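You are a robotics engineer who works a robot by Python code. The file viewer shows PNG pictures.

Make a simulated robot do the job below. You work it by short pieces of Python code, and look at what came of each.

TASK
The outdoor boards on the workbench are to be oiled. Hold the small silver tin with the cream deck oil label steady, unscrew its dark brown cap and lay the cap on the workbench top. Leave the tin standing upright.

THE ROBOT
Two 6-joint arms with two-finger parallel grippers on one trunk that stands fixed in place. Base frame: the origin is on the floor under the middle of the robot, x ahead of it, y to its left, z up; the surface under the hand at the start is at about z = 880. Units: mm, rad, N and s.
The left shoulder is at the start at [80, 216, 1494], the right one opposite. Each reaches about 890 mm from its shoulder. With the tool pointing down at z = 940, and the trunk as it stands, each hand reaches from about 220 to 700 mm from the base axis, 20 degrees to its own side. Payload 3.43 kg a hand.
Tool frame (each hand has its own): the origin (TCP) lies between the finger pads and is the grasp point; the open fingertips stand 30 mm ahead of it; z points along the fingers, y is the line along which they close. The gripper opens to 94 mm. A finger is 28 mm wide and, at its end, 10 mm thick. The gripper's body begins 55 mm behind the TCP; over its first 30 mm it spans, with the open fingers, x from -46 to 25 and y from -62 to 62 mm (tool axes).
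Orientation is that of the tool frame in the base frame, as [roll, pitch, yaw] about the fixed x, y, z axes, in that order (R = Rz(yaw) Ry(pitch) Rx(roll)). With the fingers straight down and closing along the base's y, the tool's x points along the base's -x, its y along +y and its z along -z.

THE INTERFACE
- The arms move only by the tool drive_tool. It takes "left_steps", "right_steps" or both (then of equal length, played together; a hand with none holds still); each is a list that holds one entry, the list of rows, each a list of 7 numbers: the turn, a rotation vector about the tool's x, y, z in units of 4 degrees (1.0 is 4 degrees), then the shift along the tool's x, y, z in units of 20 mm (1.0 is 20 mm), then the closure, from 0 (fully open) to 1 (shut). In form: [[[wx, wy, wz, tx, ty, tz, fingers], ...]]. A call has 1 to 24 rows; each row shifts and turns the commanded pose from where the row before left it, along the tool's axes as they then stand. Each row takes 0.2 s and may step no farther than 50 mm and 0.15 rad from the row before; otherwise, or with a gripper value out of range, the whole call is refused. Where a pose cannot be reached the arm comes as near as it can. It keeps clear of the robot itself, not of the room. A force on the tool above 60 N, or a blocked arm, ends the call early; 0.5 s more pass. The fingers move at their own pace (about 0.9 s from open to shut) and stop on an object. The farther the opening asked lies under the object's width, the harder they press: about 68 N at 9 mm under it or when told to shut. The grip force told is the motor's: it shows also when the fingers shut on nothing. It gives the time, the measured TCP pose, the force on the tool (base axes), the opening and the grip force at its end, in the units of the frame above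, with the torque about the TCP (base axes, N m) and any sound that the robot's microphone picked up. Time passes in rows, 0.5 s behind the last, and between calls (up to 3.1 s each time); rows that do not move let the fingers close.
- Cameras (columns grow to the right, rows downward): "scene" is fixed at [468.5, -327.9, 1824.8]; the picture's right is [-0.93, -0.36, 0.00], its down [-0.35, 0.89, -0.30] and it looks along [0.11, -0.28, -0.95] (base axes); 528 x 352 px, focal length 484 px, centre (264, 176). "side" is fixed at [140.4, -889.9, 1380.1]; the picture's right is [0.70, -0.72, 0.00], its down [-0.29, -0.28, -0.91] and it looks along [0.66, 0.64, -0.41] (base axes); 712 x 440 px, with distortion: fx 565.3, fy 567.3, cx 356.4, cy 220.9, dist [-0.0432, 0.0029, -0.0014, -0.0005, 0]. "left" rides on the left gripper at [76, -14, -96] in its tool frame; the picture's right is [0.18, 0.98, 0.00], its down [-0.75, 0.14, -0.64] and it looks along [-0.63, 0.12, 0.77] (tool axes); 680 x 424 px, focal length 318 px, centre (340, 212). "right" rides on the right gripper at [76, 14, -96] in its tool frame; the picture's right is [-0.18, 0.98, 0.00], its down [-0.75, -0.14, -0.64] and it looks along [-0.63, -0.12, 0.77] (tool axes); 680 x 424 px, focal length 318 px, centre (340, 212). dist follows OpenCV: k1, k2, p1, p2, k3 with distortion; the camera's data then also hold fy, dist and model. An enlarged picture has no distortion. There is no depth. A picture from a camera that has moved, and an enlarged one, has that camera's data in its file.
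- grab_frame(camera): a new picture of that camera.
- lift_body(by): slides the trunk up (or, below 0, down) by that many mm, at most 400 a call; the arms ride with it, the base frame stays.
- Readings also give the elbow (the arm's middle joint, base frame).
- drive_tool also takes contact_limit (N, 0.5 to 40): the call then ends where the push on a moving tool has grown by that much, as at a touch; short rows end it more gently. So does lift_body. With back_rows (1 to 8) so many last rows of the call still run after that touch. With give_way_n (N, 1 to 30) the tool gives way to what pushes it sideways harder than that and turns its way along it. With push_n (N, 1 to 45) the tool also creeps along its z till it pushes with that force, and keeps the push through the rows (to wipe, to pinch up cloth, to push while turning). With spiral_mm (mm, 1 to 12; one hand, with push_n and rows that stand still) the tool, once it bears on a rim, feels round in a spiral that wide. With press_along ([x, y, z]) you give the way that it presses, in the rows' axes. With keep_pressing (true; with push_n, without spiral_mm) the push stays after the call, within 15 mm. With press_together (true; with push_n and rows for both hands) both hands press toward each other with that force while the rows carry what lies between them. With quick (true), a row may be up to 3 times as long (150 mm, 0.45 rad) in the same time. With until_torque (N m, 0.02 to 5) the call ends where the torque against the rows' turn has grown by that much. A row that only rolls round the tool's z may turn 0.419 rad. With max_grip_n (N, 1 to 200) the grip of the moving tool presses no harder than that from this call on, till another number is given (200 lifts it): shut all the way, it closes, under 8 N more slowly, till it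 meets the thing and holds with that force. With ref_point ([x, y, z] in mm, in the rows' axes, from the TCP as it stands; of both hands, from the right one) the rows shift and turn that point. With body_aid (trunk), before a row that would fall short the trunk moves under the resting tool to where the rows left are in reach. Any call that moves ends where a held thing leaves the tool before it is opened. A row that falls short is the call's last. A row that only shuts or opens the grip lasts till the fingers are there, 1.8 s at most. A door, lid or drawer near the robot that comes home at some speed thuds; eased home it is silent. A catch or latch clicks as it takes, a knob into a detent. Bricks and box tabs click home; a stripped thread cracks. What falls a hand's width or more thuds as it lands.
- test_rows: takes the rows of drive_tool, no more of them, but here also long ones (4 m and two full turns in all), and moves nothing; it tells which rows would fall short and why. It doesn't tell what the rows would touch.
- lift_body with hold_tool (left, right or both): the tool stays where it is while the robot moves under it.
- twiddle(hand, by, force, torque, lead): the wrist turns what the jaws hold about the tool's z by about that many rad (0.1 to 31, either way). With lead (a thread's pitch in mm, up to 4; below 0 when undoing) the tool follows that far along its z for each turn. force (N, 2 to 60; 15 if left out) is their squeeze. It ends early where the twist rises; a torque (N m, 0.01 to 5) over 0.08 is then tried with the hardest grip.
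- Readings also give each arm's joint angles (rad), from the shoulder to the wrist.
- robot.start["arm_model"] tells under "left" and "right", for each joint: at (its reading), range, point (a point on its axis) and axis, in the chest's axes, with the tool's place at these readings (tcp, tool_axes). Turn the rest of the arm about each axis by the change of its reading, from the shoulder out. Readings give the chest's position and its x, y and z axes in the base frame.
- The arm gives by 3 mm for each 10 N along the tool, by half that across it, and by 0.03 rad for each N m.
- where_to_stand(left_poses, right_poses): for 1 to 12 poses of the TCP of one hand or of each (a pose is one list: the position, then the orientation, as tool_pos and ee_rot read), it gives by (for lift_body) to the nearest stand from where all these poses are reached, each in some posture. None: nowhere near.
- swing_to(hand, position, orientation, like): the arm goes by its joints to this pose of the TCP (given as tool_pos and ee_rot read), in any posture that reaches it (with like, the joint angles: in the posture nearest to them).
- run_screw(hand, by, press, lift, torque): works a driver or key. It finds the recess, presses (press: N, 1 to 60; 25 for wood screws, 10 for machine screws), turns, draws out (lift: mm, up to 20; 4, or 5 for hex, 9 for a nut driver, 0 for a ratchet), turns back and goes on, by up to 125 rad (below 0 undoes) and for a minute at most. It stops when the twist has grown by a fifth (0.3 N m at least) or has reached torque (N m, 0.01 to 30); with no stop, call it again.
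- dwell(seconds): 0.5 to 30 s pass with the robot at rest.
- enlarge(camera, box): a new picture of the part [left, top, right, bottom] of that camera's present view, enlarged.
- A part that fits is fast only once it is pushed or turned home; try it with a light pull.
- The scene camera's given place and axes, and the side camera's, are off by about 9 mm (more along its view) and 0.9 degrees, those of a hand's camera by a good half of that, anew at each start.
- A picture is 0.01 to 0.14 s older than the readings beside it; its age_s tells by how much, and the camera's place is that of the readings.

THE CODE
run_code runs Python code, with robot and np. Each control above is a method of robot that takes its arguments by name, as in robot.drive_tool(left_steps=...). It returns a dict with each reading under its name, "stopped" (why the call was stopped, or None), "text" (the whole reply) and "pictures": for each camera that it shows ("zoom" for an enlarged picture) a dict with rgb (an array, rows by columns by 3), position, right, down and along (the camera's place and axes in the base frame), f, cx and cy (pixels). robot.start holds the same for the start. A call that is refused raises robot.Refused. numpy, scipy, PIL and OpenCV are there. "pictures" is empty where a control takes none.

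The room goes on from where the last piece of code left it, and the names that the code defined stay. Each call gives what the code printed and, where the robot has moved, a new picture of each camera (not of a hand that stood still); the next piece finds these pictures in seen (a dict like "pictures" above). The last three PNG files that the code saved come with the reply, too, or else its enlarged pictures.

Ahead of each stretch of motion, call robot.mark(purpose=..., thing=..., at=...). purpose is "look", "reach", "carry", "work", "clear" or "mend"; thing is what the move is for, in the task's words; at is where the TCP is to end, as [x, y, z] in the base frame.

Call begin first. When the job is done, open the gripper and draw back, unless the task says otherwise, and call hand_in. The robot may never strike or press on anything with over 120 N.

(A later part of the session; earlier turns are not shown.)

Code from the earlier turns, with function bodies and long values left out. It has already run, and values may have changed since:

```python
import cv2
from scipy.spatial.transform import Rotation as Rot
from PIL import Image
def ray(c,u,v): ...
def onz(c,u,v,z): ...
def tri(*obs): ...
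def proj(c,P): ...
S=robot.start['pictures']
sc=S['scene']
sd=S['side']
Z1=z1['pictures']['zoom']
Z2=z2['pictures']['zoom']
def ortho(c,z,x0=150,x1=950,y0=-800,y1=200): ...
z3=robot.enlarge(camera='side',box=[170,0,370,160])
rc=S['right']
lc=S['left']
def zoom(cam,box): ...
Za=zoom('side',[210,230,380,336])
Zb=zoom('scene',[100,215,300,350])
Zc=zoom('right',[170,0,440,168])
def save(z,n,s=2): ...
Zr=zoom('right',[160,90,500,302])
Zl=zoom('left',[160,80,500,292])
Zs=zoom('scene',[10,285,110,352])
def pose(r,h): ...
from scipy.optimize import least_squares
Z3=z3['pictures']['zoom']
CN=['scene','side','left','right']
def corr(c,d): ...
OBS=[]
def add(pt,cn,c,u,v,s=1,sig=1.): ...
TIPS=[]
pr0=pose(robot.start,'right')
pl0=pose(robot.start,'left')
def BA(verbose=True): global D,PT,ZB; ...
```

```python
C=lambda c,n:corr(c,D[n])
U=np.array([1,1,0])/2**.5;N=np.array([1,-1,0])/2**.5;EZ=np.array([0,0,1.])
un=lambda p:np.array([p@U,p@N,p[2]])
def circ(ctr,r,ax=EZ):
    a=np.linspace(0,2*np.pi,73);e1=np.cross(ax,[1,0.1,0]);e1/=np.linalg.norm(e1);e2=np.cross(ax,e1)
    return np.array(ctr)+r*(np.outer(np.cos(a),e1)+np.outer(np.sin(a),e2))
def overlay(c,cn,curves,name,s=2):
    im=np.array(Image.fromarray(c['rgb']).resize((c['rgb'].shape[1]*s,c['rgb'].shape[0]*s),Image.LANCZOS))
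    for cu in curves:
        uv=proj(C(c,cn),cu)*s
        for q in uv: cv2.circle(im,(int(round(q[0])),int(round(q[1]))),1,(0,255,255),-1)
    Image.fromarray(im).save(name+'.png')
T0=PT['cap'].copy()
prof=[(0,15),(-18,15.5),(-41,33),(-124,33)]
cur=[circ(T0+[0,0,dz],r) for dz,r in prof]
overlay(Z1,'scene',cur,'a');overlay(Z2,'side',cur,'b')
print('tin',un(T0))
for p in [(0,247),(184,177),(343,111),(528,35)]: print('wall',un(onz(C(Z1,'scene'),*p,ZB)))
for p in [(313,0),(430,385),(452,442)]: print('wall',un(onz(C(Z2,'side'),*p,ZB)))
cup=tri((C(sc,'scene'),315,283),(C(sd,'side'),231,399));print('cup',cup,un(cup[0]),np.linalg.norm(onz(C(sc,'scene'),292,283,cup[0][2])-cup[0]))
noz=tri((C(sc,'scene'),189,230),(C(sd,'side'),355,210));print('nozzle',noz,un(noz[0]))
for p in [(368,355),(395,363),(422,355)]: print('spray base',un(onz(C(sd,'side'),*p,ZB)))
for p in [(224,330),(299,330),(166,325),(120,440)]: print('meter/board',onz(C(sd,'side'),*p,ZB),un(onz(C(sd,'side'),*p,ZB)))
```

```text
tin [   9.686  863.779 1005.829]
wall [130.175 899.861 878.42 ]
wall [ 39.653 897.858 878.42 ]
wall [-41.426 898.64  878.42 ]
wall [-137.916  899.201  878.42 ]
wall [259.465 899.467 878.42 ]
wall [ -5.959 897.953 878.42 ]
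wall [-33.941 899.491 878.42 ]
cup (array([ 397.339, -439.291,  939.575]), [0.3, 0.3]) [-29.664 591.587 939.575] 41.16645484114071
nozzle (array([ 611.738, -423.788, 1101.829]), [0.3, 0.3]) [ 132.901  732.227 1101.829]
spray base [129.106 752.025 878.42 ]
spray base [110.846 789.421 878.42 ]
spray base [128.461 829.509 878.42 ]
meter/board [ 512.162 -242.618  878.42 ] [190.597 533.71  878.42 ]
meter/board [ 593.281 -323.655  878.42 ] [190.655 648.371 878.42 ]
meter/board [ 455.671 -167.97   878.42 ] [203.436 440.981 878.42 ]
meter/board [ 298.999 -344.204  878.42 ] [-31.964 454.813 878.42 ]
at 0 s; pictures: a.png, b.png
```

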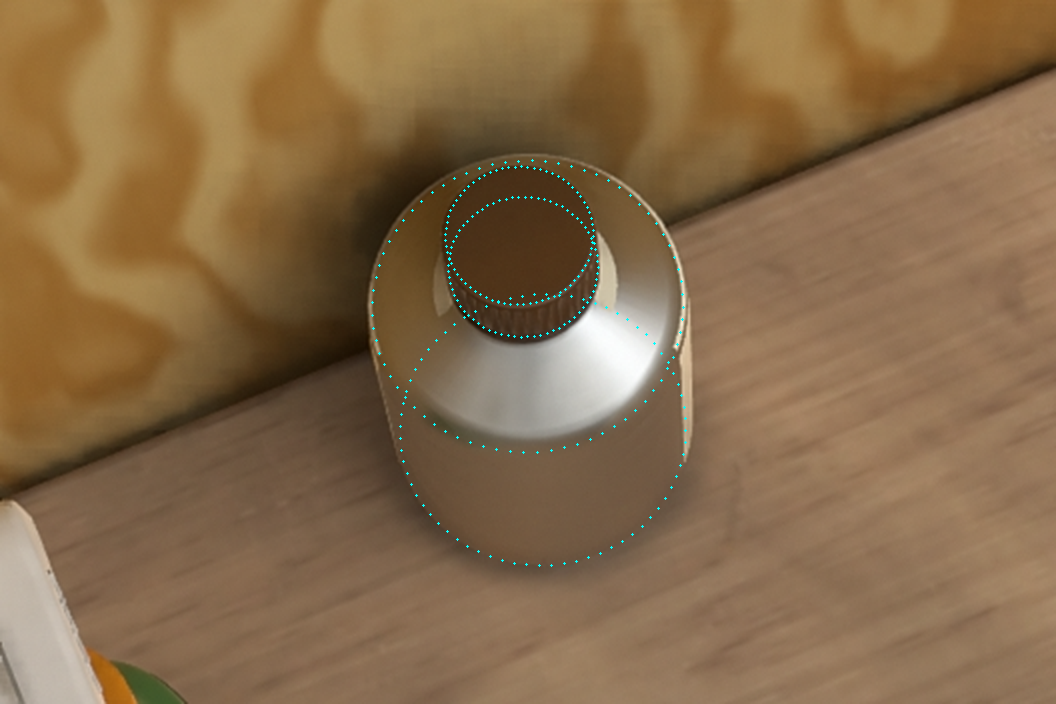

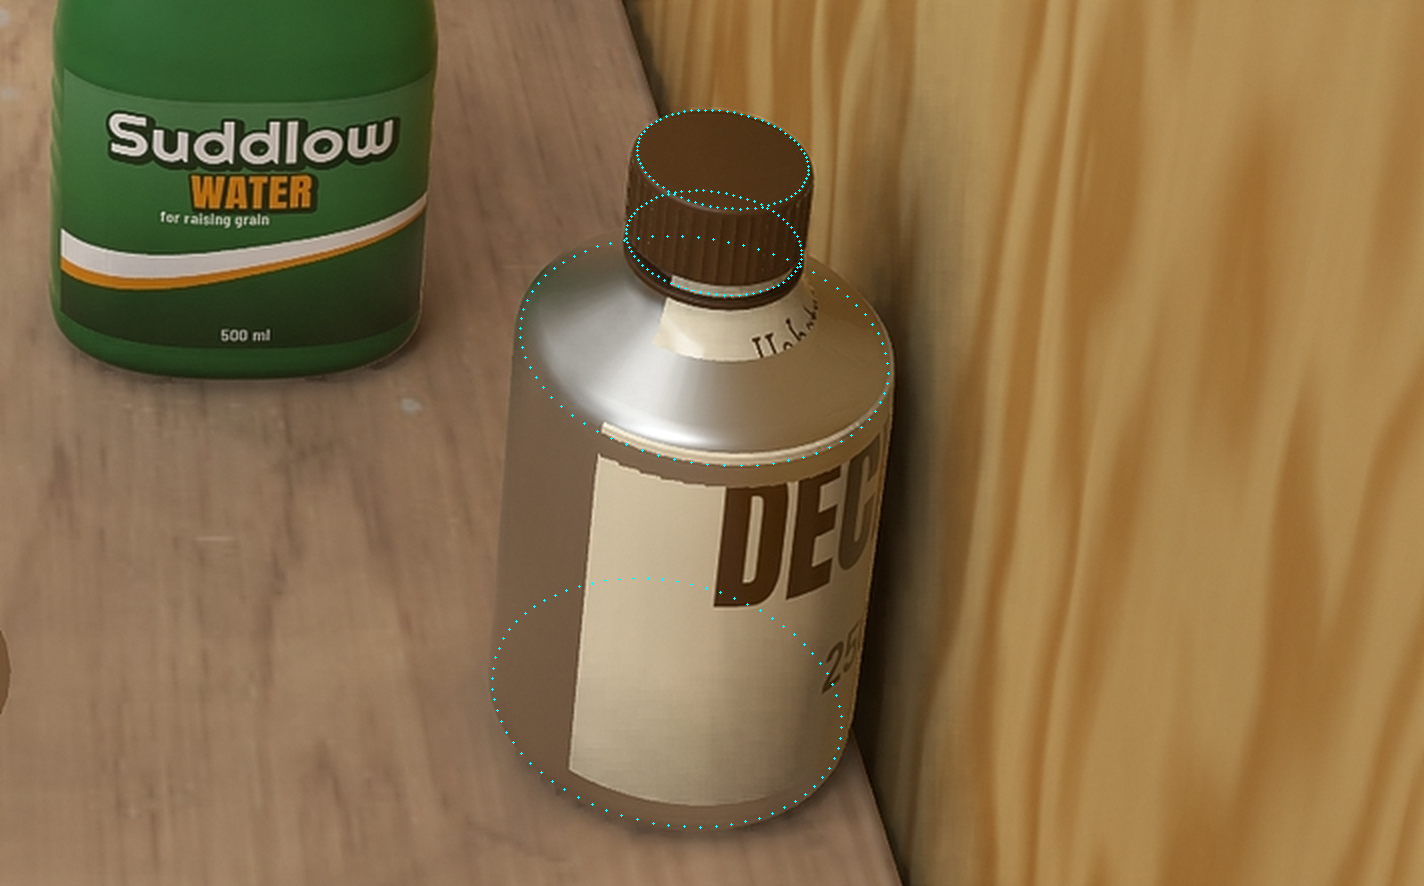

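```python
AM=robot.start['arm_model']
def fk(h,q,chest):
    m=AM[h];R=np.eye(3);t=np.zeros(3);pts=[]
    for i in range(7):
        p=np.array(m['point'][i]);a=np.array(m['axis'][i])
        pts.append(R@p+t+chest)
        Ri=Rot.from_rotvec(a*(q[i]-m['at'][i])).as_matrix()
        t=R@(p-Ri@p)+t;R=R@Ri
    return R@np.array(m['tcp'])+t+chest,R@np.array(m['tool_axes']).T,pts
def ik(h,p,R,q0,chest):
    idx=[0,1,3,4,5,6]
    def f(x):
        q=np.zeros(7);q[idx]=x;a,b,_=fk(h,q,chest)
        return np.r_[a-p,300*Rot.from_matrix(b@R.T).as_rotvec(),.05*(x-np.array(q0)[idx])]
    s=least_squares(f,np.array(q0)[idx]);q=np.zeros(7);q[idx]=s.x
    rg=np.array(AM[h]['range']);return q,np.linalg.norm(s.fun[:6]),bool(((q>=rg[:,0])&(q<=rg[:,1])).all())
B=lambda u,n,z:u*U+n*N+z*EZ
pit=np.radians(18)
zt=N*np.cos(pit)-EZ*np.sin(pit);xt=N*np.sin(pit)+EZ*np.cos(pit);RG=np.c_[xt,np.cross(zt,xt),zt]
PG=np.array([T0[0],T0[1],ZB+50])-10*zt
def ease(n,k=.25):
    t=(np.arange(n)+.5)/n;v=np.minimum(1,np.minimum(t,1-t)/k);return np.cumsum(v)/v.sum()
def bez(P,s):
    P=[np.array(p,float) for p in P];ts=np.linspace(0,1,400)
    from math import comb
    n=len(P)-1;X=sum(np.outer(comb(n,i)*ts**i*(1-ts)**(n-i),P[i]) for i in range(n+1))
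    L=np.r_[0,np.cumsum(np.linalg.norm(np.diff(X,axis=0),axis=1))]
    if L[-1]<1e-6: return np.repeat(X[:1],len(s),0)
    return np.array([np.interp(np.array(s)*L[-1],L,X[:,k]) for k in range(3)]).T
def slerp(R0,R1,s):
    w=Rot.from_matrix(R0.T@R1).as_rotvec();return [R0@Rot.from_rotvec(w*a).as_matrix() for a in s]
def mkrows(p0,R0,Ps,Rs,g):
    rows=[];g=np.broadcast_to(g,len(Ps))
    for p,R,gg in zip(Ps,Rs,g):
        w=Rot.from_matrix(R0.T@R).as_rotvec();t=R0.T@(p-p0)
        rows.append([*map(float,w/np.radians(4)),*map(float,t/20),float(gg)]);p0,R0=p,R
    return [rows]
def show(h,Ps,Rs,q,chest):
    for p,R in zip(Ps,Rs):
        q,e,ok=ik(h,p,R,q,chest);pts=fk(h,q,chest)[2]
        print(un(p).round(),q.round(2),round(e,1),ok,'wrist',un(pts[5]).round(),'elb',pts[3].round())
    return q
ch=np.array(robot.start['chest position']);DZ=np.array([0,0,-100.])
PRE=PG-62*N+45*EZ
s=ease(24);Ps=bez([pr0[0],B(150,600,1170),B(10,640,1130),PRE-DZ],s);Rs=slerp(pr0[1],RG,s)
q=show('right',Ps,Rs,robot.start['right_joint angles'],ch)
print();HOLD=B(90,545,PG[2]+70)-10*np.cos(pit)*N
q=show('right',[PRE,PG]+list(bez([PG,PG-20*N+80*EZ,B(10,640,HOLD[2]),HOLD],ease(10))),[RG]*12,q,ch+DZ)
print();show('left',[B(90,545,1135),B(90,545,1091),B(285,500,910)],[pl0[1]]*3,robot.start['left_joint angles'],ch+DZ)
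print(robot.test_rows(right_steps=mkrows(*pr0,Ps,Rs,0))['text'])
```

```text
[ 328.  634. 1163.] [-0.    0.83  0.    1.14 -0.01 -1.97 -0.01] 0.0 True wrist [ 330.  633. 1368.] elb [ 374. -215. 1278.]
[ 322.  633. 1163.] [-0.    0.82  0.    1.16 -0.03 -1.99 -0.05] 0.0 True wrist [ 328.  630. 1368.] elb [ 372. -215. 1275.]
[ 313.  631. 1163.] [-0.01  0.81  0.    1.19 -0.07 -2.02 -0.11] 0.0 False wrist [ 325.  626. 1368.] elb [ 368. -215. 1270.]
[ 299.  629. 1164.] [-0.01  0.78  0.    1.24 -0.12 -2.06 -0.19] 0.0 False wrist [ 320.  618. 1367.] elb [ 361. -214. 1262.]
[ 281.  627. 1164.] [-0.01  0.74  0.    1.31 -0.2  -2.09 -0.31] 0.0 False wrist [ 313.  609. 1365.] elb [ 353. -213. 1252.]
[ 259.  625. 1163.] [-0.02  0.69  0.    1.38 -0.29 -2.12 -0.47] 0.0 False wrist [ 303.  597. 1361.] elb [ 341. -212. 1239.]
[ 235.  623. 1162.] [-0.02  0.64  0.    1.47 -0.4  -2.13 -0.64] 0.0 False wrist [ 291.  583. 1355.] elb [ 327. -212. 1225.]
[ 211.  623. 1161.] [-0.02  0.58  0.    1.55 -0.5  -2.12 -0.81] 0.0 False wrist [ 277.  570. 1347.] elb [ 310. -212. 1211.]
[ 187.  624. 1158.] [-0.01  0.52  0.    1.62 -0.59 -2.09 -0.98] 0.0 False wrist [ 262.  557. 1337.] elb [ 292. -213. 1197.]
[ 164.  627. 1155.] [-0.01  0.45  0.    1.69 -0.67 -2.04 -1.13] 0.0 False wrist [ 244.  546. 1326.] elb [ 272. -215. 1184.]
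[ 141.  631. 1151.] [ 0.01  0.38  0.    1.76 -0.73 -1.97 -1.28] 0.0 True wrist [ 224.  536. 1312.] elb [ 250. -218. 1172.]
[ 118.  637. 1146.] [ 0.03  0.31  0.    1.81 -0.78 -1.87 -1.41] 0.0 True wrist [ 203.  528. 1297.] elb [ 228. -221. 1161.]
[  96.  646. 1141.] [ 0.06  0.25  0.    1.86 -0.8  -1.76 -1.53] 0.0 True wrist [ 180.  522. 1281.] elb [ 205. -224. 1152.]
[  76.  657. 1134.] [ 0.1   0.19  0.    1.88 -0.81 -1.63 -1.64] 0.0 True wrist [ 156.  520. 1264.] elb [ 183. -227. 1144.]
[  58.  671. 1127.] [ 0.15  0.13  0.    1.89 -0.81 -1.49 -1.75] 0.0 True wrist [ 132.  521. 1245.] elb [ 164. -229. 1139.]
[  43.  687. 1119.] [ 0.21  0.09  0.    1.88 -0.8  -1.33 -1.86] 0.0 True wrist [ 109.  526. 1227.] elb [ 149. -231. 1136.]
[  30.  706. 1110.] [ 0.27  0.07  0.    1.85 -0.78 -1.16 -1.97] 0.0 True wrist [  86.  535. 1208.] elb [ 139. -233. 1135.]
[  21.  726. 1102.] [ 0.34  0.06  0.    1.8  -0.76 -0.99 -2.09] 0.0 True wrist [  65.  546. 1189.] elb [ 135. -235. 1134.]
[  15.  746. 1094.] [ 0.4   0.06  0.    1.74 -0.72 -0.84 -2.21] 0.0 True wrist [  47.  559. 1173.] elb [ 136. -239. 1135.]
[  12.  762. 1087.] [ 0.44  0.08  0.    1.69 -0.67 -0.71 -2.32] 0.0 True wrist [  33.  572. 1160.] elb [ 140. -244. 1135.]
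[  10.  775. 1083.] [ 0.48  0.1   0.    1.64 -0.63 -0.62 -2.42] 0.0 True wrist [  22.  583. 1151.] elb [ 144. -249. 1137.]
[  10.  785. 1079.] [ 0.5   0.11  0.    1.6  -0.58 -0.56 -2.5 ] 0.0 True wrist [  15.  591. 1145.] elb [ 148. -253. 1138.]
[  10.  790. 1077.] [ 0.52  0.12  0.    1.57 -0.55 -0.52 -2.56] 0.0 True wrist [  11.  596. 1141.] elb [ 151. -256. 1139.]
[  10.  792. 1077.] [ 0.52  0.13  0.    1.56 -0.54 -0.51 -2.57] 0.0 True wrist [  10.  597. 1140.] elb [ 152. -257. 1139.]

[ 10. 792. 977.] [ 0.52  0.13  0.    1.56 -0.54 -0.51 -2.57] 0.0 True wrist [  10.  597. 1040.] elb [ 152. -257. 1039.]
[ 10. 854. 932.] [ 0.55  0.32  0.    1.16 -0.78 -0.32 -2.32] 0.0 True wrist [ 10. 659. 995.] elb [ 207. -295. 1061.]
[ 10. 851. 940.] [ 0.55  0.3   0.    1.21 -0.71 -0.34 -2.39] 0.0 True wrist [  10.  656. 1004.] elb [ 203. -292. 1059.]
[ 10. 834. 962.] [ 0.54  0.24  0.    1.36 -0.59 -0.42 -2.52] 0.0 True wrist [  10.  639. 1026.] elb [ 186. -280. 1051.]
[ 12. 792. 983.] [ 0.51  0.13  0.    1.58 -0.53 -0.53 -2.59] 0.0 True wrist [  12.  597. 1047.] elb [ 152. -257. 1039.]
[ 17. 746. 994.] [ 0.47  0.01  0.    1.75 -0.56 -0.6  -2.56] 0.0 True wrist [  17.  551. 1057.] elb [ 117. -235. 1032.]
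[ 24. 700. 999.] [ 0.4  -0.1   0.    1.89 -0.63 -0.66 -2.49] 0.0 True wrist [  24.  505. 1062.] elb [  82. -216. 1030.]
[  35.  654. 1001.] [ 0.3  -0.2   0.    1.99 -0.74 -0.72 -2.38] 0.0 True wrist [  35.  460. 1065.] elb [  46. -205. 1031.]
[  50.  610. 1002.] [ 0.17 -0.29  0.    2.07 -0.87 -0.8  -2.24] 0.0 True wrist [  50.  415. 1065.] elb [  15. -205. 1036.]
[  70.  567. 1002.] [-0.01 -0.34  0.    2.11 -1.   -0.93 -2.09] 0.0 True wrist [  69.  372. 1065.] elb [  -6. -217. 1040.]
[  84.  543. 1002.] [-0.13 -0.36  0.    2.12 -1.07 -1.04 -2.01] 0.0 True wrist [  84.  348. 1065.] elb [ -10. -228. 1041.]
[  90.  535. 1002.] [-0.17 -0.36  0.    2.12 -1.09 -1.07 -1.99] 0.0 True wrist [  90.  341. 1065.] elb [ -10. -232. 1041.]

[  90.  545. 1135.] [-0.97  1.11  0.    0.82 -0.   -1.93  0.97] 0.0 True wrist [  90.  545. 1340.] elb [ 273.  -66. 1265.]
[  90.  545. 1091.] [-0.97  1.06  0.    0.77 -0.   -1.83  0.97] 0.0 True wrist [  90.  545. 1296.] elb [ 270.  -61. 1250.]
[285. 500. 910.] [-0.66  0.79  0.    0.73 -0.   -1.53  0.66] 0.0 True wrist [ 285.  500. 1115.] elb [ 305.   41. 1166.]
right hand would fall short: row 3, 4, 5, 6, 7, 8, 9, 10, 11, 12, 13, 14, 15, 16, 17, 18, 19, 20, 21, 22, 23 (row 3: joint 5 at its end (1 is at the shoulder); short by 3.0 mm and 0.017 rad; another posture of the arm reaches the last pose; with body_aid the robot looks for a place from which the rows are in reach)
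at 0 s; pictures: scene, side
```

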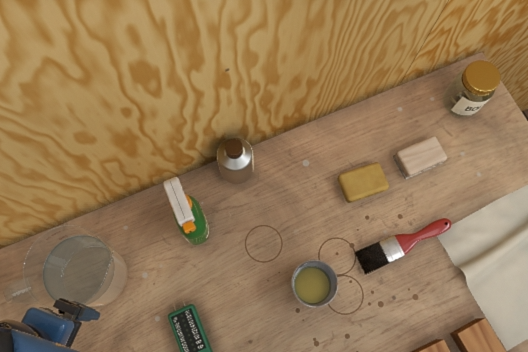

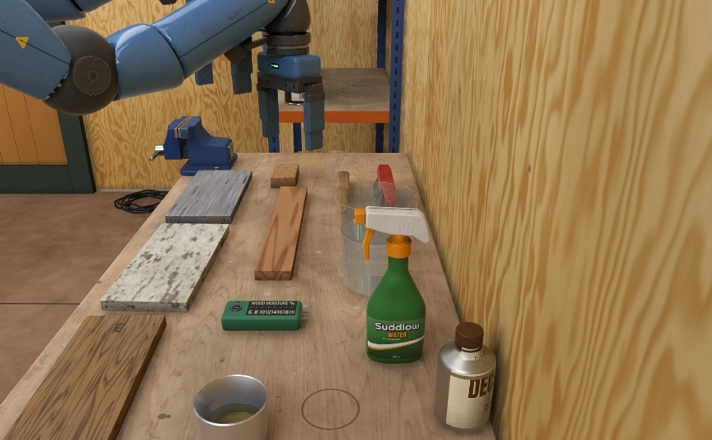

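```python
pit=np.radians(20)
zt=N*np.cos(pit)-EZ*np.sin(pit);xt=N*np.sin(pit)+EZ*np.cos(pit);RG=np.c_[xt,np.cross(zt,xt),zt]
PG=np.array([T0[0],T0[1],ZB+56])-10*zt
PRE=PG-66*N+40*EZ
q0=np.array(robot.start['right_joint angles'])
q1,e,ok=ik('right',PRE-DZ,RG,[0.52,0.13,0,1.56,-0.54,-0.51,-2.57],ch)
s=ease(24,.2);Ps=bez([pr0[0],B(150,610,1150),B(10,640,1120),PRE-DZ],s)
Rs=[fk('right',q0+(q1-q0)*a,ch)[1] for a in s];Rs[-1]=RG
q=show('right',Ps,Rs,q0,ch)
rows1=mkrows(*pr0,Ps,Rs,0);print(np.linalg.norm(np.array(rows1[0])[:,:3],axis=1).max()*np.radians(4))
print(robot.test_rows(right_steps=rows1)['text'])
qg=show('right',[PG],[RG],q,ch+DZ);pts=fk('right',qg,ch+DZ)[2];print([un(p).round() for p in pts])
pts=fk('right',q0,ch)[2];a=pts[5]-pts[4];a/=np.linalg.norm(a)
Z4=zoom('side',[20,0,340,198])
overlay(Z4,'side',[circ(pts[5]-a*d,45,a) for d in (40,100,160,216)]+[circ(pr0[0]+pr0[1]@[76,14,-96],2),circ(pr0[0]+pr0[1]@[84,14,-106],18,U)],'a')
```

```text
[ 328.  634. 1163.] [-0.    0.83  0.    1.15 -0.   -1.97 -0.01] 0.0 True wrist [ 327.  633. 1368.] elb [ 373. -216. 1276.]
[ 321.  633. 1162.] [ 0.    0.8   0.    1.21 -0.01 -1.98 -0.05] 0.0 True wrist [ 319.  628. 1367.] elb [ 366. -217. 1267.]
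[ 310.  632. 1161.] [ 0.01  0.75  0.    1.29 -0.03 -1.99 -0.12] 0.0 True wrist [ 305.  620. 1366.] elb [ 355. -219. 1254.]
[ 294.  630. 1160.] [ 0.02  0.69  0.    1.4  -0.05 -1.99 -0.22] 0.0 True wrist [ 286.  609. 1364.] elb [ 340. -222. 1238.]
[ 274.  629. 1158.] [ 0.04  0.62  0.    1.53 -0.08 -1.99 -0.34] 0.0 True wrist [ 262.  596. 1360.] elb [ 320. -225. 1219.]
[ 252.  627. 1156.] [ 0.05  0.54  0.    1.64 -0.11 -1.97 -0.48] 0.0 True wrist [ 238.  582. 1355.] elb [ 299. -228. 1203.]
[ 230.  627. 1153.] [ 0.07  0.47  0.    1.74 -0.14 -1.94 -0.62] 0.0 True wrist [ 214.  568. 1349.] elb [ 278. -230. 1188.]
[ 208.  627. 1151.] [ 0.09  0.4   0.    1.83 -0.17 -1.9  -0.77] 0.0 True wrist [ 191.  556. 1342.] elb [ 257. -232. 1175.]
[ 186.  628. 1148.] [ 0.12  0.34  0.    1.9  -0.2  -1.85 -0.92] 0.0 True wrist [ 169.  545. 1334.] elb [ 235. -234. 1165.]
[ 165.  631. 1144.] [ 0.14  0.28  0.    1.97 -0.22 -1.79 -1.06] 0.0 True wrist [ 148.  535. 1324.] elb [ 214. -235. 1155.]
[ 143.  635. 1140.] [ 0.17  0.22  0.    2.02 -0.24 -1.72 -1.21] 0.0 True wrist [ 127.  527. 1314.] elb [ 193. -236. 1148.]
[ 123.  640. 1136.] [ 0.21  0.16  0.    2.05 -0.26 -1.63 -1.36] 0.0 True wrist [ 107.  521. 1302.] elb [ 173. -235. 1142.]
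[ 102.  647. 1131.] [ 0.24  0.11  0.    2.07 -0.27 -1.54 -1.51] 0.0 True wrist [  89.  517. 1289.] elb [ 155. -235. 1138.]
[  83.  656. 1126.] [ 0.29  0.07  0.    2.07 -0.28 -1.44 -1.66] 0.0 True wrist [  71.  516. 1275.] elb [ 139. -233. 1135.]
[  65.  667. 1120.] [ 0.33  0.03  0.    2.06 -0.29 -1.33 -1.81] 0.0 True wrist [  55.  518. 1260.] elb [ 128. -232. 1133.]
[  49.  681. 1114.] [ 0.37  0.01  0.    2.03 -0.3  -1.21 -1.96] 0.0 True wrist [  41.  523. 1244.] elb [ 120. -232. 1132.]
[  36.  697. 1108.] [ 0.41  0.01  0.    1.98 -0.31 -1.09 -2.1 ] 0.0 True wrist [  29.  531. 1228.] elb [ 117. -232. 1132.]
[  25.  715. 1101.] [ 0.45  0.01  0.    1.92 -0.32 -0.98 -2.24] 0.0 True wrist [  21.  542. 1211.] elb [ 118. -234. 1132.]
[  17.  734. 1094.] [ 0.48  0.03  0.    1.85 -0.34 -0.86 -2.37] 0.0 True wrist [  15.  555. 1193.] elb [ 124. -238. 1133.]
[  13.  753. 1088.] [ 0.5   0.06  0.    1.76 -0.38 -0.75 -2.48] 0.0 True wrist [  11.  569. 1177.] elb [ 131. -243. 1134.]
[  11.  769. 1084.] [ 0.51  0.08  0.    1.69 -0.42 -0.67 -2.55] 0.0 True wrist [  10.  580. 1164.] elb [ 139. -248. 1136.]
[  10.  780. 1080.] [ 0.51  0.1   0.    1.64 -0.45 -0.61 -2.6 ] 0.0 True wrist [  10.  589. 1155.] elb [ 145. -253. 1137.]
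[  10.  786. 1078.] [ 0.52  0.12  0.    1.61 -0.48 -0.57 -2.62] 0.0 True wrist [  10.  594. 1150.] elb [ 149. -255. 1138.]
[  10.  788. 1078.] [ 0.52  0.12  0.    1.59 -0.49 -0.56 -2.63] 0.0 True wrist [  10.  596. 1148.] elb [ 151. -256. 1139.]
0.15713786941810395
every row is in reach
[ 10. 854. 938.] [ 0.56  0.32  0.    1.2  -0.63 -0.37 -2.47] 0.0 True wrist [  10.  662. 1008.] elb [ 207. -295. 1061.]
[array([ -96.,  210., 1496.]), array([ -96.,  210., 1394.]), array([ -88.,  243., 1291.]), array([ -62.,  355., 1061.]), array([ -39.,  452., 1019.]), array([  10.,  662., 1008.]), array([ 10., 728., 984.])]
at 0 s; pictures: scene, side, a.png
```

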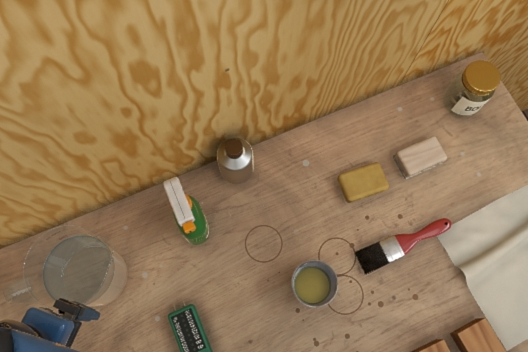

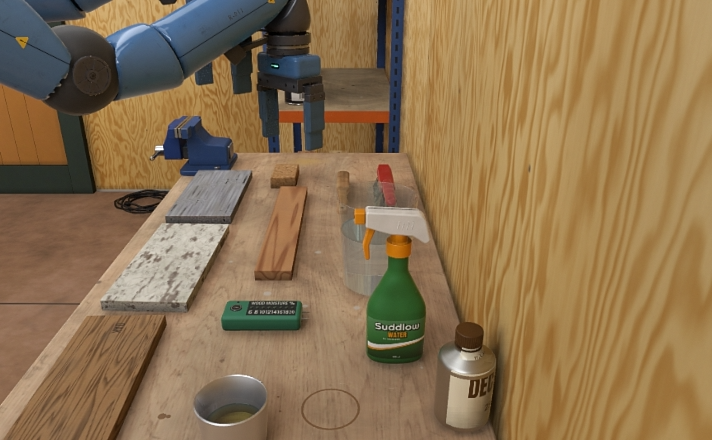

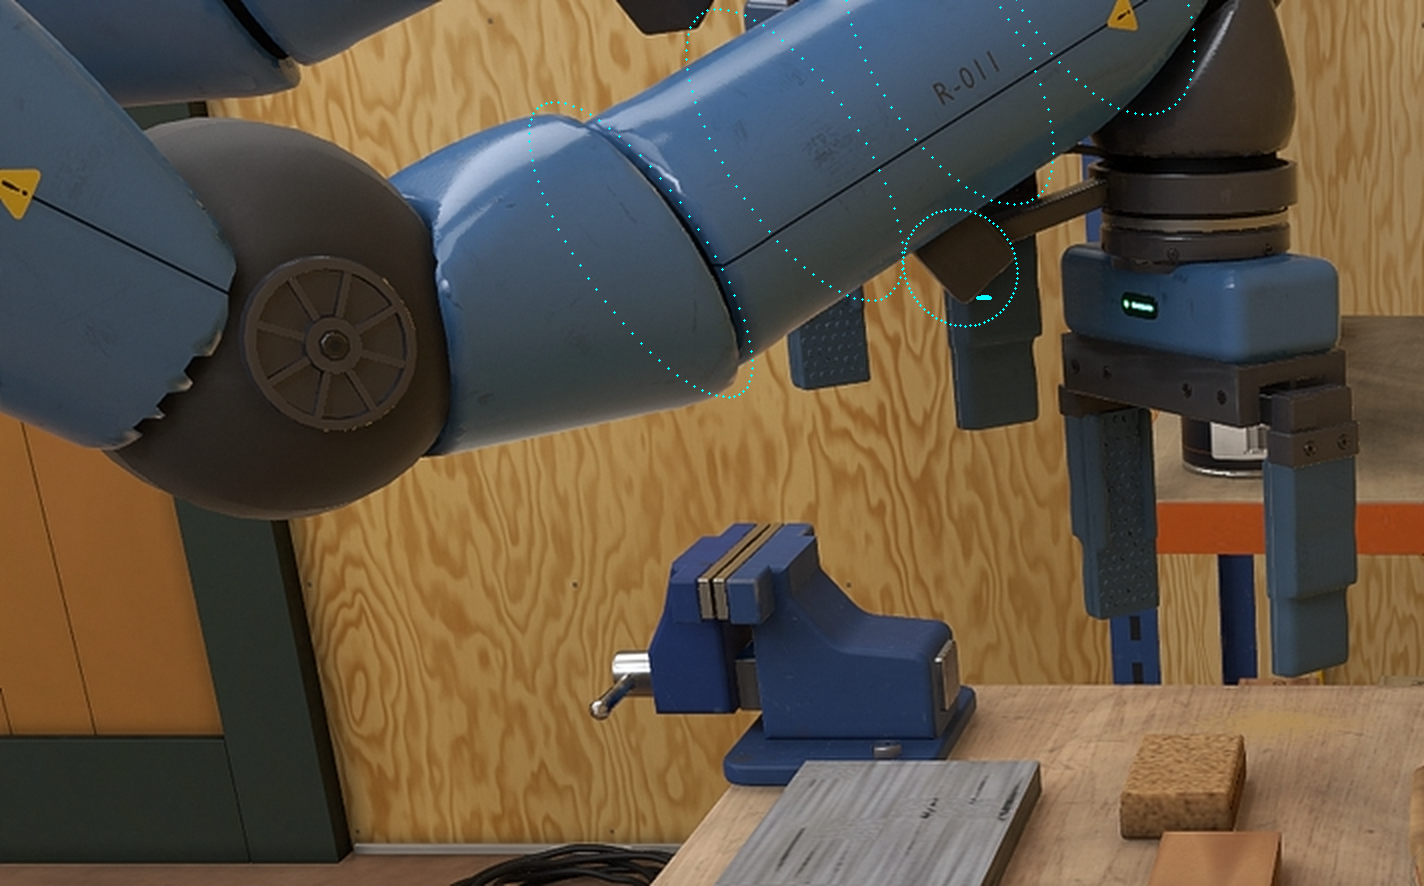

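```python
s=ease(24,.15);Ps=bez([pr0[0],B(150,610,1150),B(10,640,1120),PRE-DZ],s)
Rs=[fk('right',q0+(q1-q0)*a,ch)[1] for a in s];Rs[-1]=RG
rows1=mkrows(*pr0,Ps,Rs,0);mx=np.linalg.norm(np.array(rows1[0])[:,:3],axis=1).max()*np.radians(4)
t=robot.test_rows(right_steps=rows1)['text'];print(mx,t)
assert mx<.15 and t.startswith('every')
robot.mark(purpose='reach',thing='small silver tin with the cream deck oil label',at=PG.round(1).tolist())
r=robot.drive_tool(right_steps=rows1);print(r['text'])
def err(r,h,p,R):
    a,b=pose(r,h);return a-p,Rot.from_matrix(b@R.T).as_rotvec()
e=err(r,'right',PRE-DZ,RG);print(e)
if r['stopped'] is None and np.linalg.norm(e[0])<8 and np.linalg.norm(e[1])<.04:
    r=robot.lift_body(by=-100);print(r['text'],err(r,'right',PRE,RG))
```

```text
0.14867073654917567 every row is in reach
t: 1.6
left_tool_pos: [612.5, -132.4, 1236.3]
left_ee_rot: [-3.134, 0.0, 3.018]
left_wrist_force: [2.5, 3.6, -1.2]
left_moment: [-0.19, 0.15, 0.17]
left_width: 93.7
left_grasp_force: 0.1
left_joint angles: [-0.583, 1.035, 0.0, 0.981, 0.003, -2.012, 0.461]
left_elbow: [355.3, 33.4, 1341.7]
right_tool_pos: [653.1, -242.7, 1165.5]
right_ee_rot: [-3.019, -0.016, -2.994]
right_wrist_force: [0.2, 0.7, 1.2]
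right_moment: [-0.06, -0.03, 0.03]
right_width: 94.0
right_grasp_force: 0.1
right_joint angles: [0.007, 0.744, 0.0, 1.319, -0.138, -2.053, -0.218]
right_elbow: [353.5, -218.0, 1253.7]
right joints allow a turn about the tool's z of: [0.0, 0.0]
the right forearm leant on something, up to 23 N
trunk travel left (down, up): [-825.0, 15.0]
chest position: [2.4, 2.3, 1492.7]
chest axes: [[1.0, -0.0005, -0.0019], [0.0005, 1.0, -0.0016], [0.0019, 0.0016, 1.0]]
stops so far: 1, the hardest at 65 N
stopped in row 6 (left hand): the force on the tool passed its limit at 65 N (the readings are from after the stop) (hand on the other arm); the commanded pose is now the measured one
(array([ 88.781, 307.921,  87.659]), array([ 1.319, -0.568, -1.816]))
at 2 s; hardest force stop 65 N; pictures: scene, right, left, side
```

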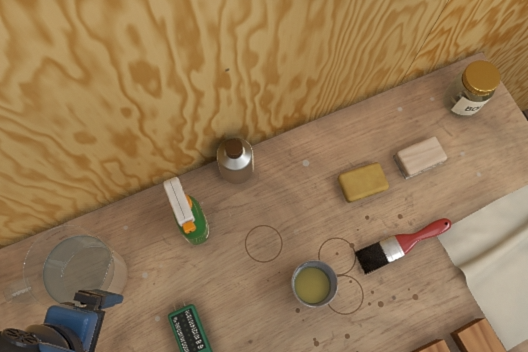

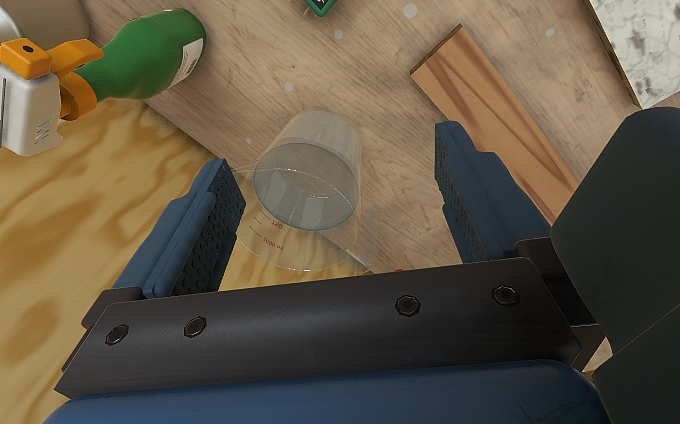

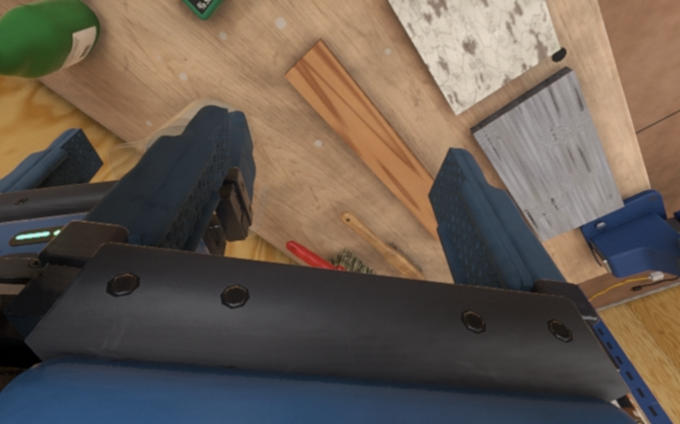

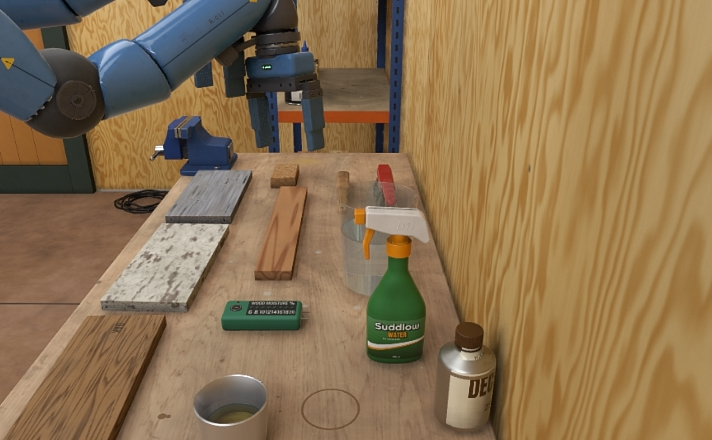

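```python
save(zoom('side',[150,0,400,156]),'a');save(zoom('scene',[0,260,138,352]),'b')
chn=np.array(r['chest position'])
for h in('left','right'):
    p,R,pts=fk(h,r[h+'_joint angles'],chn);print(h,p,[x.round() for x in pts[3:]]);p,R=pose(r,h)
    print('cam',p+R@[84,14 if h=='right' else -14,-106],'sides',p+R@[0,-62,-55],p+R@[0,62,-55])
```

```text
left [ 610.888 -131.429 1238.215] [array([ 358.,   36., 1340.]), array([ 448.,  -23., 1350.]), array([ 610., -131., 1443.]), array([ 611., -131., 1373.])]
cam [ 527.514 -135.139 1342.403] sides [ 604.908 -193.511 1291.769] [ 620.195  -70.46  1290.828]
right [ 653.083 -242.286 1165.474] [array([ 355., -215., 1251.]), array([ 462., -216., 1267.]), array([ 652., -217., 1369.]), array([ 652., -226., 1299.])]
cam [ 567.712 -228.243 1270.323] sides [ 662.144 -296.767 1227.661] [ 643.806 -175.071 1212.499]
at 2 s; pictures: a.png, b.png
```

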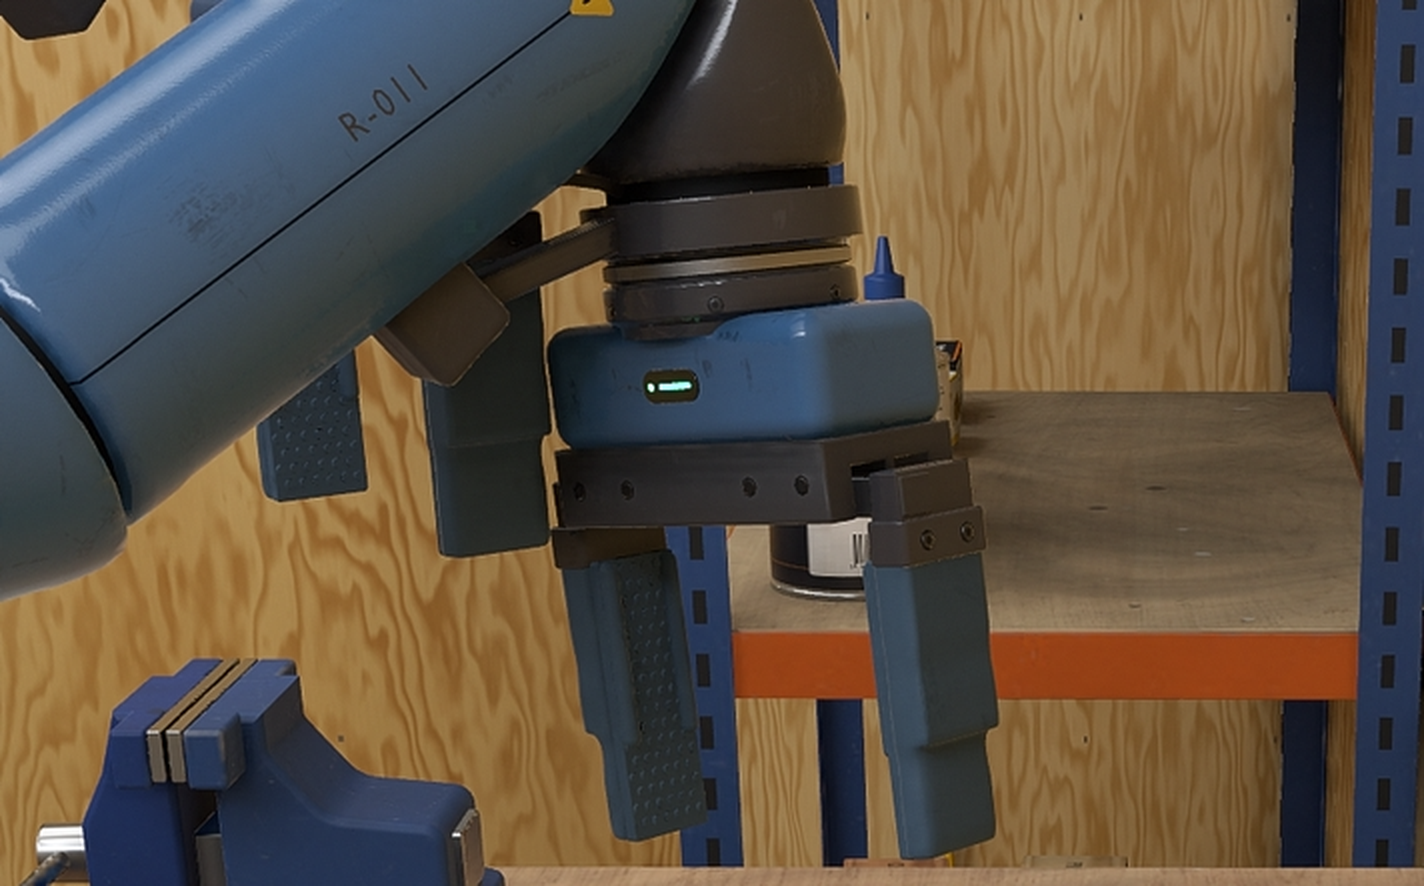

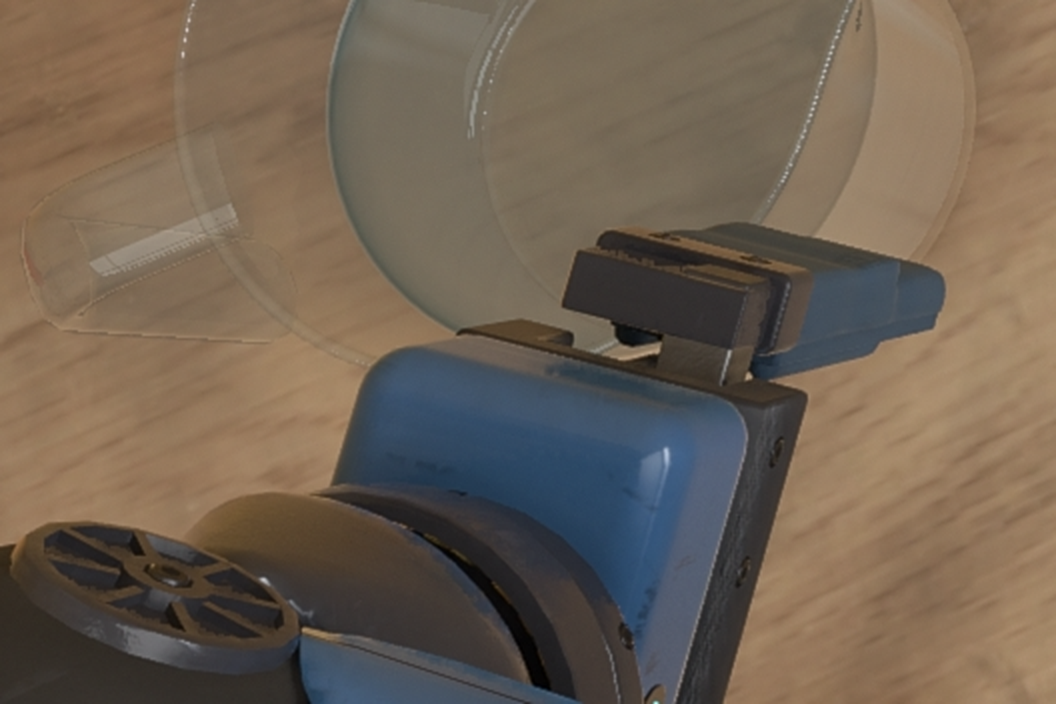

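```python
def spheres(h,q,chest,w=94):
    p,R,pts=fk(h,q,chest);o=[]
    def seg(a,b,r,n,nm):
        for t in np.linspace(0,1,n): o.append((a+(b-a)*t,r,nm))
    seg(pts[2],pts[3],58,8,'upper');seg(pts[3],pts[4],48,4,'elb');seg(pts[4],pts[5],45,10,'fore');seg(pts[5],p+R@[0,0,-120],37,5,'wrist')
    for y in(-28,0,28):
        for z in(-92,-75): o.append((p+R@[0,y,z],30,'body'))
    for sg in(-1,1):
        for x in(-7,7): seg(p+R@[x,sg*(w/2+8),-65],p+R@[x,sg*(w/2+6),24],9,9,'finger')
    o.append((p+R@[84,14 if h=='right' else -14,-106],19,'cam'));o.append((p+R@[55,10 if h=='right' else -10,-120],10,'camarm'))
    return np.array([a for a,_,_ in o]),np.array([a for _,a,_ in o]),[a for _,_,a in o]
def gap(ql,qr,chest,wl=94,wr=94):
    a,ra,na=spheres('left',ql,chest,wl);b,rb,nb=spheres('right',qr,chest,wr)
    d=np.linalg.norm(a[:,None]-b[None],axis=2)-ra[:,None]-rb[None];i,j=np.unravel_index(d.argmin(),d.shape)
    return round(d.min()),na[i],nb[j]
ql=np.array(r['left_joint angles']);qr=np.array(r['right_joint angles'])
print(gap(robot.start['left_joint angles'],q0,ch),gap(ql,qr,chn))
pl=pose(r,'left');pr=pose(r,'right')
s=ease(6,.3)
qr1=qr+[.10,0,0,-.02,0,.12,0]
off=pr[0]-fk('right',qr,chn)[0];Ro=pr[1]@fk('right',qr,chn)[1].T
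PsR=[fk('right',qr+(qr1-qr)*a,chn)[0]+off for a in s];RsR=[Ro@fk('right',qr+(qr1-qr)*a,chn)[1] for a in s]
PsL=bez([pl[0],pl[0]+[0,12,-8],pl[0]+[8,30,-25]],s);RsL=slerp(pl[1],Rot.from_euler('xyz',[np.pi,0,3.018]).as_matrix(),s)
a,b=ql,qr
for i in range(len(s)):
    a,_,o1=ik('left',PsL[i],RsL[i],a,chn);b,_,o2=ik('right',PsR[i],RsR[i],b,chn);print(gap(a,b,chn),a[5].round(3),b[5].round(3),un(PsR[i]).round())
rl=mkrows(*pl,PsL,RsL,0);rr=mkrows(*pr,PsR,RsR,0)
print(robot.test_rows(left_steps=rl,right_steps=rr)['text'])
```

```text
(-8, 'body', 'fore') (-15, 'body', 'fore')
(-9, 'body', 'fore') -2.003 -2.046 [ 288.  637. 1165.]
(8, 'body', 'fore') -2.005 -2.023 [ 283.  648. 1164.]
(27, 'body', 'fore') -2.003 -1.994 [ 276.  661. 1163.]
(47, 'body', 'fore') -1.997 -1.966 [ 268.  674. 1162.]
(63, 'body', 'fore') -1.991 -1.942 [ 261.  685. 1161.]
(68, 'body', 'fore') -1.988 -1.934 [ 259.  688. 1161.]
left hand would fall short: row 2 (row 2: joint 5 at its end (1 is at the shoulder); short by 8.0 mm and 0.0 rad; another posture of the arm reaches the last pose; with body_aid the robot looks for a place from which the rows are in reach)
right hand would fall short: row 1 (row 1: joint 5 at its end (1 is at the shoulder); short by 4.0 mm and 0.0 rad; another posture of the arm reaches the last pose; with body_aid the robot looks for a place from which the rows are in reach)
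at 2 s; pictures: scene, side
```

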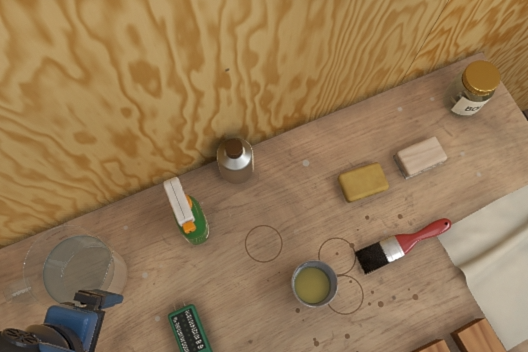

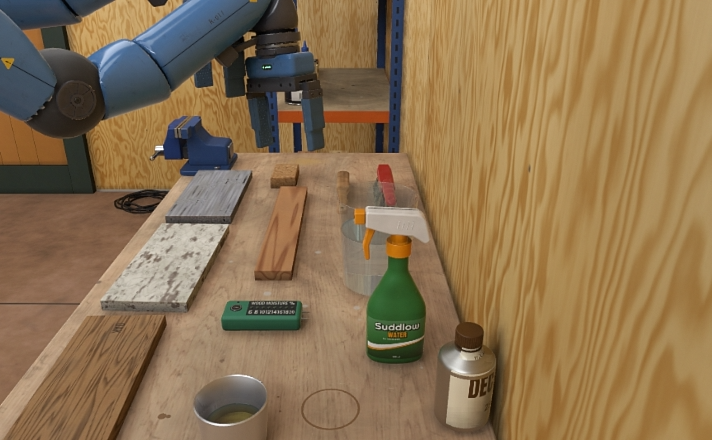

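```python
dq=np.array([[.015,0,0,0,0,.065,0],[.04,0,0,-.005,0,.10,0],[.07,-.005,0,-.005,0,.12,0],[.10,-.015,0,.005,0,.13,-.02],[.125,-.04,0,.04,0,.13,-.08]])
PsR=[fk('right',qr+d,chn)[0]+off for d in dq];RsR=[Ro@fk('right',qr+d,chn)[1] for d in dq]
for d,p in zip(dq,PsR): print(gap(ql,qr+d,chn),un(p).round())
rr=mkrows(*pr,PsR,RsR,0);print(robot.test_rows(right_steps=rr)['text'])
def plan2(p0,R0,qa,chest):
    s=ease(23,.15);Ps=bez([p0,B(150,630,1152),B(10,650,1130),PRE-DZ],s)
    Ro=R0@fk('right',qa,chest)[1].T;wo=Rot.from_matrix(Ro).as_rotvec()
    Rs=[Rot.from_rotvec(wo*(1-a)).as_matrix()@fk('right',qa+(q1-qa)*a,chest)[1] for a in s];Rs[-1]=RG
    return Ps,Rs
spray=np.array([B(135,n,z) for n in(740,770,800,830) for z in(1095,1075)]+[B(137,n,z) for n in(775,812) for z in (900,940,980,1020)]);sr=np.r_[[17]*8,[27]*8]
Ps,Rs=plan2(PsR[-1],RsR[-1],qr+dq[-1],chn);b=qr+dq[-1]
for p,R in zip(Ps,Rs):
    b,_,ok=ik('right',p,R,b,chn);c,rad,nm=spheres('right',b,chn)
    print(un(p).round(),b.round(2),ok,gap(ql,b,chn),'spray',round((np.linalg.norm(c[:,None]-spray,axis=2)-rad[:,None]-sr).min()))
print(np.linalg.norm(np.array(mkrows(PsR[-1],RsR[-1],Ps,Rs,0)[0])[:,:3],axis=1).max()*np.radians(4))
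```

```text
(-7, 'body', 'fore') [ 292.  649. 1166.]
(6, 'body', 'fore') [ 286.  664. 1165.]
(20, 'finger', 'fore') [ 273.  677. 1163.]
(33, 'finger', 'fore') [ 259.  688. 1160.]
(45, 'finger', 'fore') [ 243.  692. 1157.]
every row is in reach
[ 241.  691. 1157.] [ 0.13  0.7   0.    1.37 -0.14 -1.93 -0.32] True (45, 'finger', 'fore') spray 56
[ 235.  687. 1156.] [ 0.13  0.66  0.    1.43 -0.15 -1.93 -0.37] True (47, 'finger', 'fore') spray 53
[ 224.  681. 1156.] [ 0.14  0.61  0.    1.51 -0.17 -1.92 -0.45] True (49, 'finger', 'fore') spray 49
[ 209.  674. 1154.] [ 0.14  0.55  0.    1.62 -0.2  -1.91 -0.57] True (54, 'finger', 'fore') spray 43
[ 193.  668. 1153.] [ 0.15  0.48  0.    1.71 -0.22 -1.89 -0.69] True (61, 'finger', 'fore') spray 39
[ 177.  663. 1151.] [ 0.16  0.42  0.    1.79 -0.25 -1.86 -0.82] True (70, 'finger', 'fore') spray 37
[ 161.  660. 1149.] [ 0.17  0.36  0.    1.86 -0.27 -1.82 -0.94] True (82, 'finger', 'fore') spray 35
[ 144.  659. 1146.] [ 0.19  0.31  0.    1.92 -0.28 -1.77 -1.07] True (96, 'finger', 'fore') spray 36
[ 128.  659. 1143.] [ 0.21  0.26  0.    1.97 -0.3  -1.71 -1.19] True (109, 'cam', 'fore') spray 36
[ 111.  660. 1140.] [ 0.23  0.21  0.    2.   -0.31 -1.64 -1.32] True (121, 'cam', 'fore') spray 35
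[  95.  664. 1136.] [ 0.26  0.16  0.    2.03 -0.32 -1.57 -1.45] True (136, 'cam', 'fore') spray 35
[  80.  669. 1132.] [ 0.29  0.12  0.    2.04 -0.33 -1.48 -1.58] True (152, 'cam', 'fore') spray 35
[  66.  677. 1127.] [ 0.33  0.09  0.    2.03 -0.33 -1.39 -1.71] True (168, 'cam', 'fore') spray 35
[  52.  686. 1122.] [ 0.36  0.06  0.    2.02 -0.33 -1.3  -1.83] True (184, 'cam', 'fore') spray 35
[  41.  697. 1116.] [ 0.39  0.05  0.    1.99 -0.34 -1.2  -1.96] True (196, 'finger', 'fore') spray 36
[  31.  709. 1110.] [ 0.42  0.04  0.    1.95 -0.34 -1.1  -2.09] True (206, 'finger', 'fore') spray 37
[  23.  723. 1104.] [ 0.45  0.04  0.    1.9  -0.35 -0.99 -2.21] True (213, 'finger', 'fore') spray 40
[  17.  737. 1098.] [ 0.47  0.05  0.    1.84 -0.36 -0.89 -2.32] True (220, 'finger', 'fore') spray 41
[  13.  752. 1092.] [ 0.49  0.06  0.    1.78 -0.38 -0.79 -2.43] True (226, 'finger', 'fore') spray 43
[  11.  768. 1086.] [ 0.51  0.09  0.    1.7  -0.41 -0.69 -2.53] True (232, 'finger', 'fore') spray 44
[  10.  779. 1081.] [ 0.52  0.1   0.    1.65 -0.44 -0.62 -2.6 ] True (237, 'finger', 'fore') spray 44
[  10.  786. 1079.] [ 0.53  0.12  0.    1.61 -0.46 -0.57 -2.63] True (239, 'finger', 'fore') spray 45
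[  10.  788. 1078.] [ 0.53  0.12  0.    1.6  -0.47 -0.56 -2.64] True (240, 'finger', 'fore') spray 45
0.1381739971876848
at 2 s; pictures: scene, side
```

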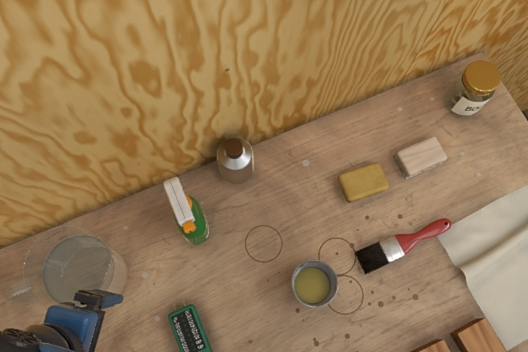

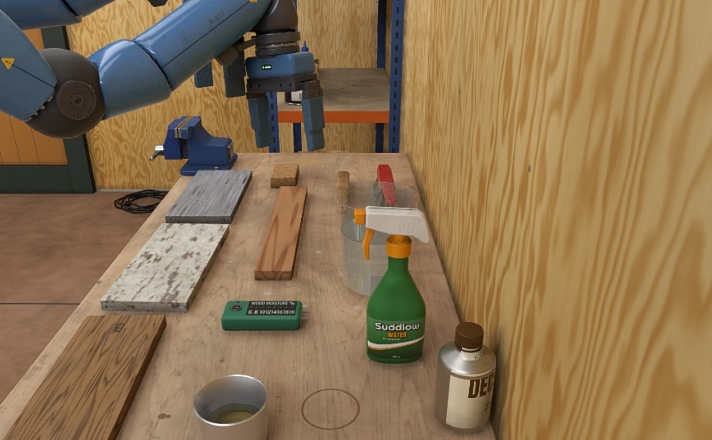

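```python
robot.mark(purpose='mend',thing='right arm, clear of the left hand',at=PsR[-1].round(1).tolist())
r=robot.drive_tool(right_steps=rr);print(r['text']);print(err(r,'right',PsR[-1],RsR[-1]))
print(gap(r['left_joint angles'],r['right_joint angles'],chn))
```

```text
t: 3.3
left_tool_pos: [606.8, -135.7, 1237.5]
left_ee_rot: [3.138, -0.007, 3.037]
left_wrist_force: [-0.2, 0.0, 0.8]
left_moment: [-0.01, 0.0, 0.02]
left_width: 94.0
left_grasp_force: 0.0
left_joint angles: [-0.588, 1.042, 0.0, 0.967, 0.002, -2.018, 0.483]
left_elbow: [355.0, 37.4, 1341.6]
right_tool_pos: [660.7, -317.6, 1155.7]
right_ee_rot: [-2.998, 0.153, -2.987]
right_wrist_force: [-0.7, 0.4, 0.2]
right_moment: [-0.02, 0.01, 0.0]
right_width: 94.0
right_grasp_force: 0.1
right_joint angles: [0.141, 0.675, 0.0, 1.403, -0.101, -1.89, -0.323]
right_elbow: [329.7, -253.8, 1234.1]
right joints allow a turn about the tool's z of: [3.316, -2.618]
trunk travel left (down, up): [-825.0, 15.0]
chest position: [0.6, 0.1, 1492.6]
chest axes: [[1.0, 0.0, -0.0005], [0.0, 1.0, 0.0], [0.0005, 0.0, 1.0]]
stops so far: 1, the hardest at 65 N
(array([-0.618, -0.274, -1.186]), array([ 0.024, -0.053,  0.037]))
(47, 'finger', 'fore')
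at 3 s; pictures: scene, right, left, side
```

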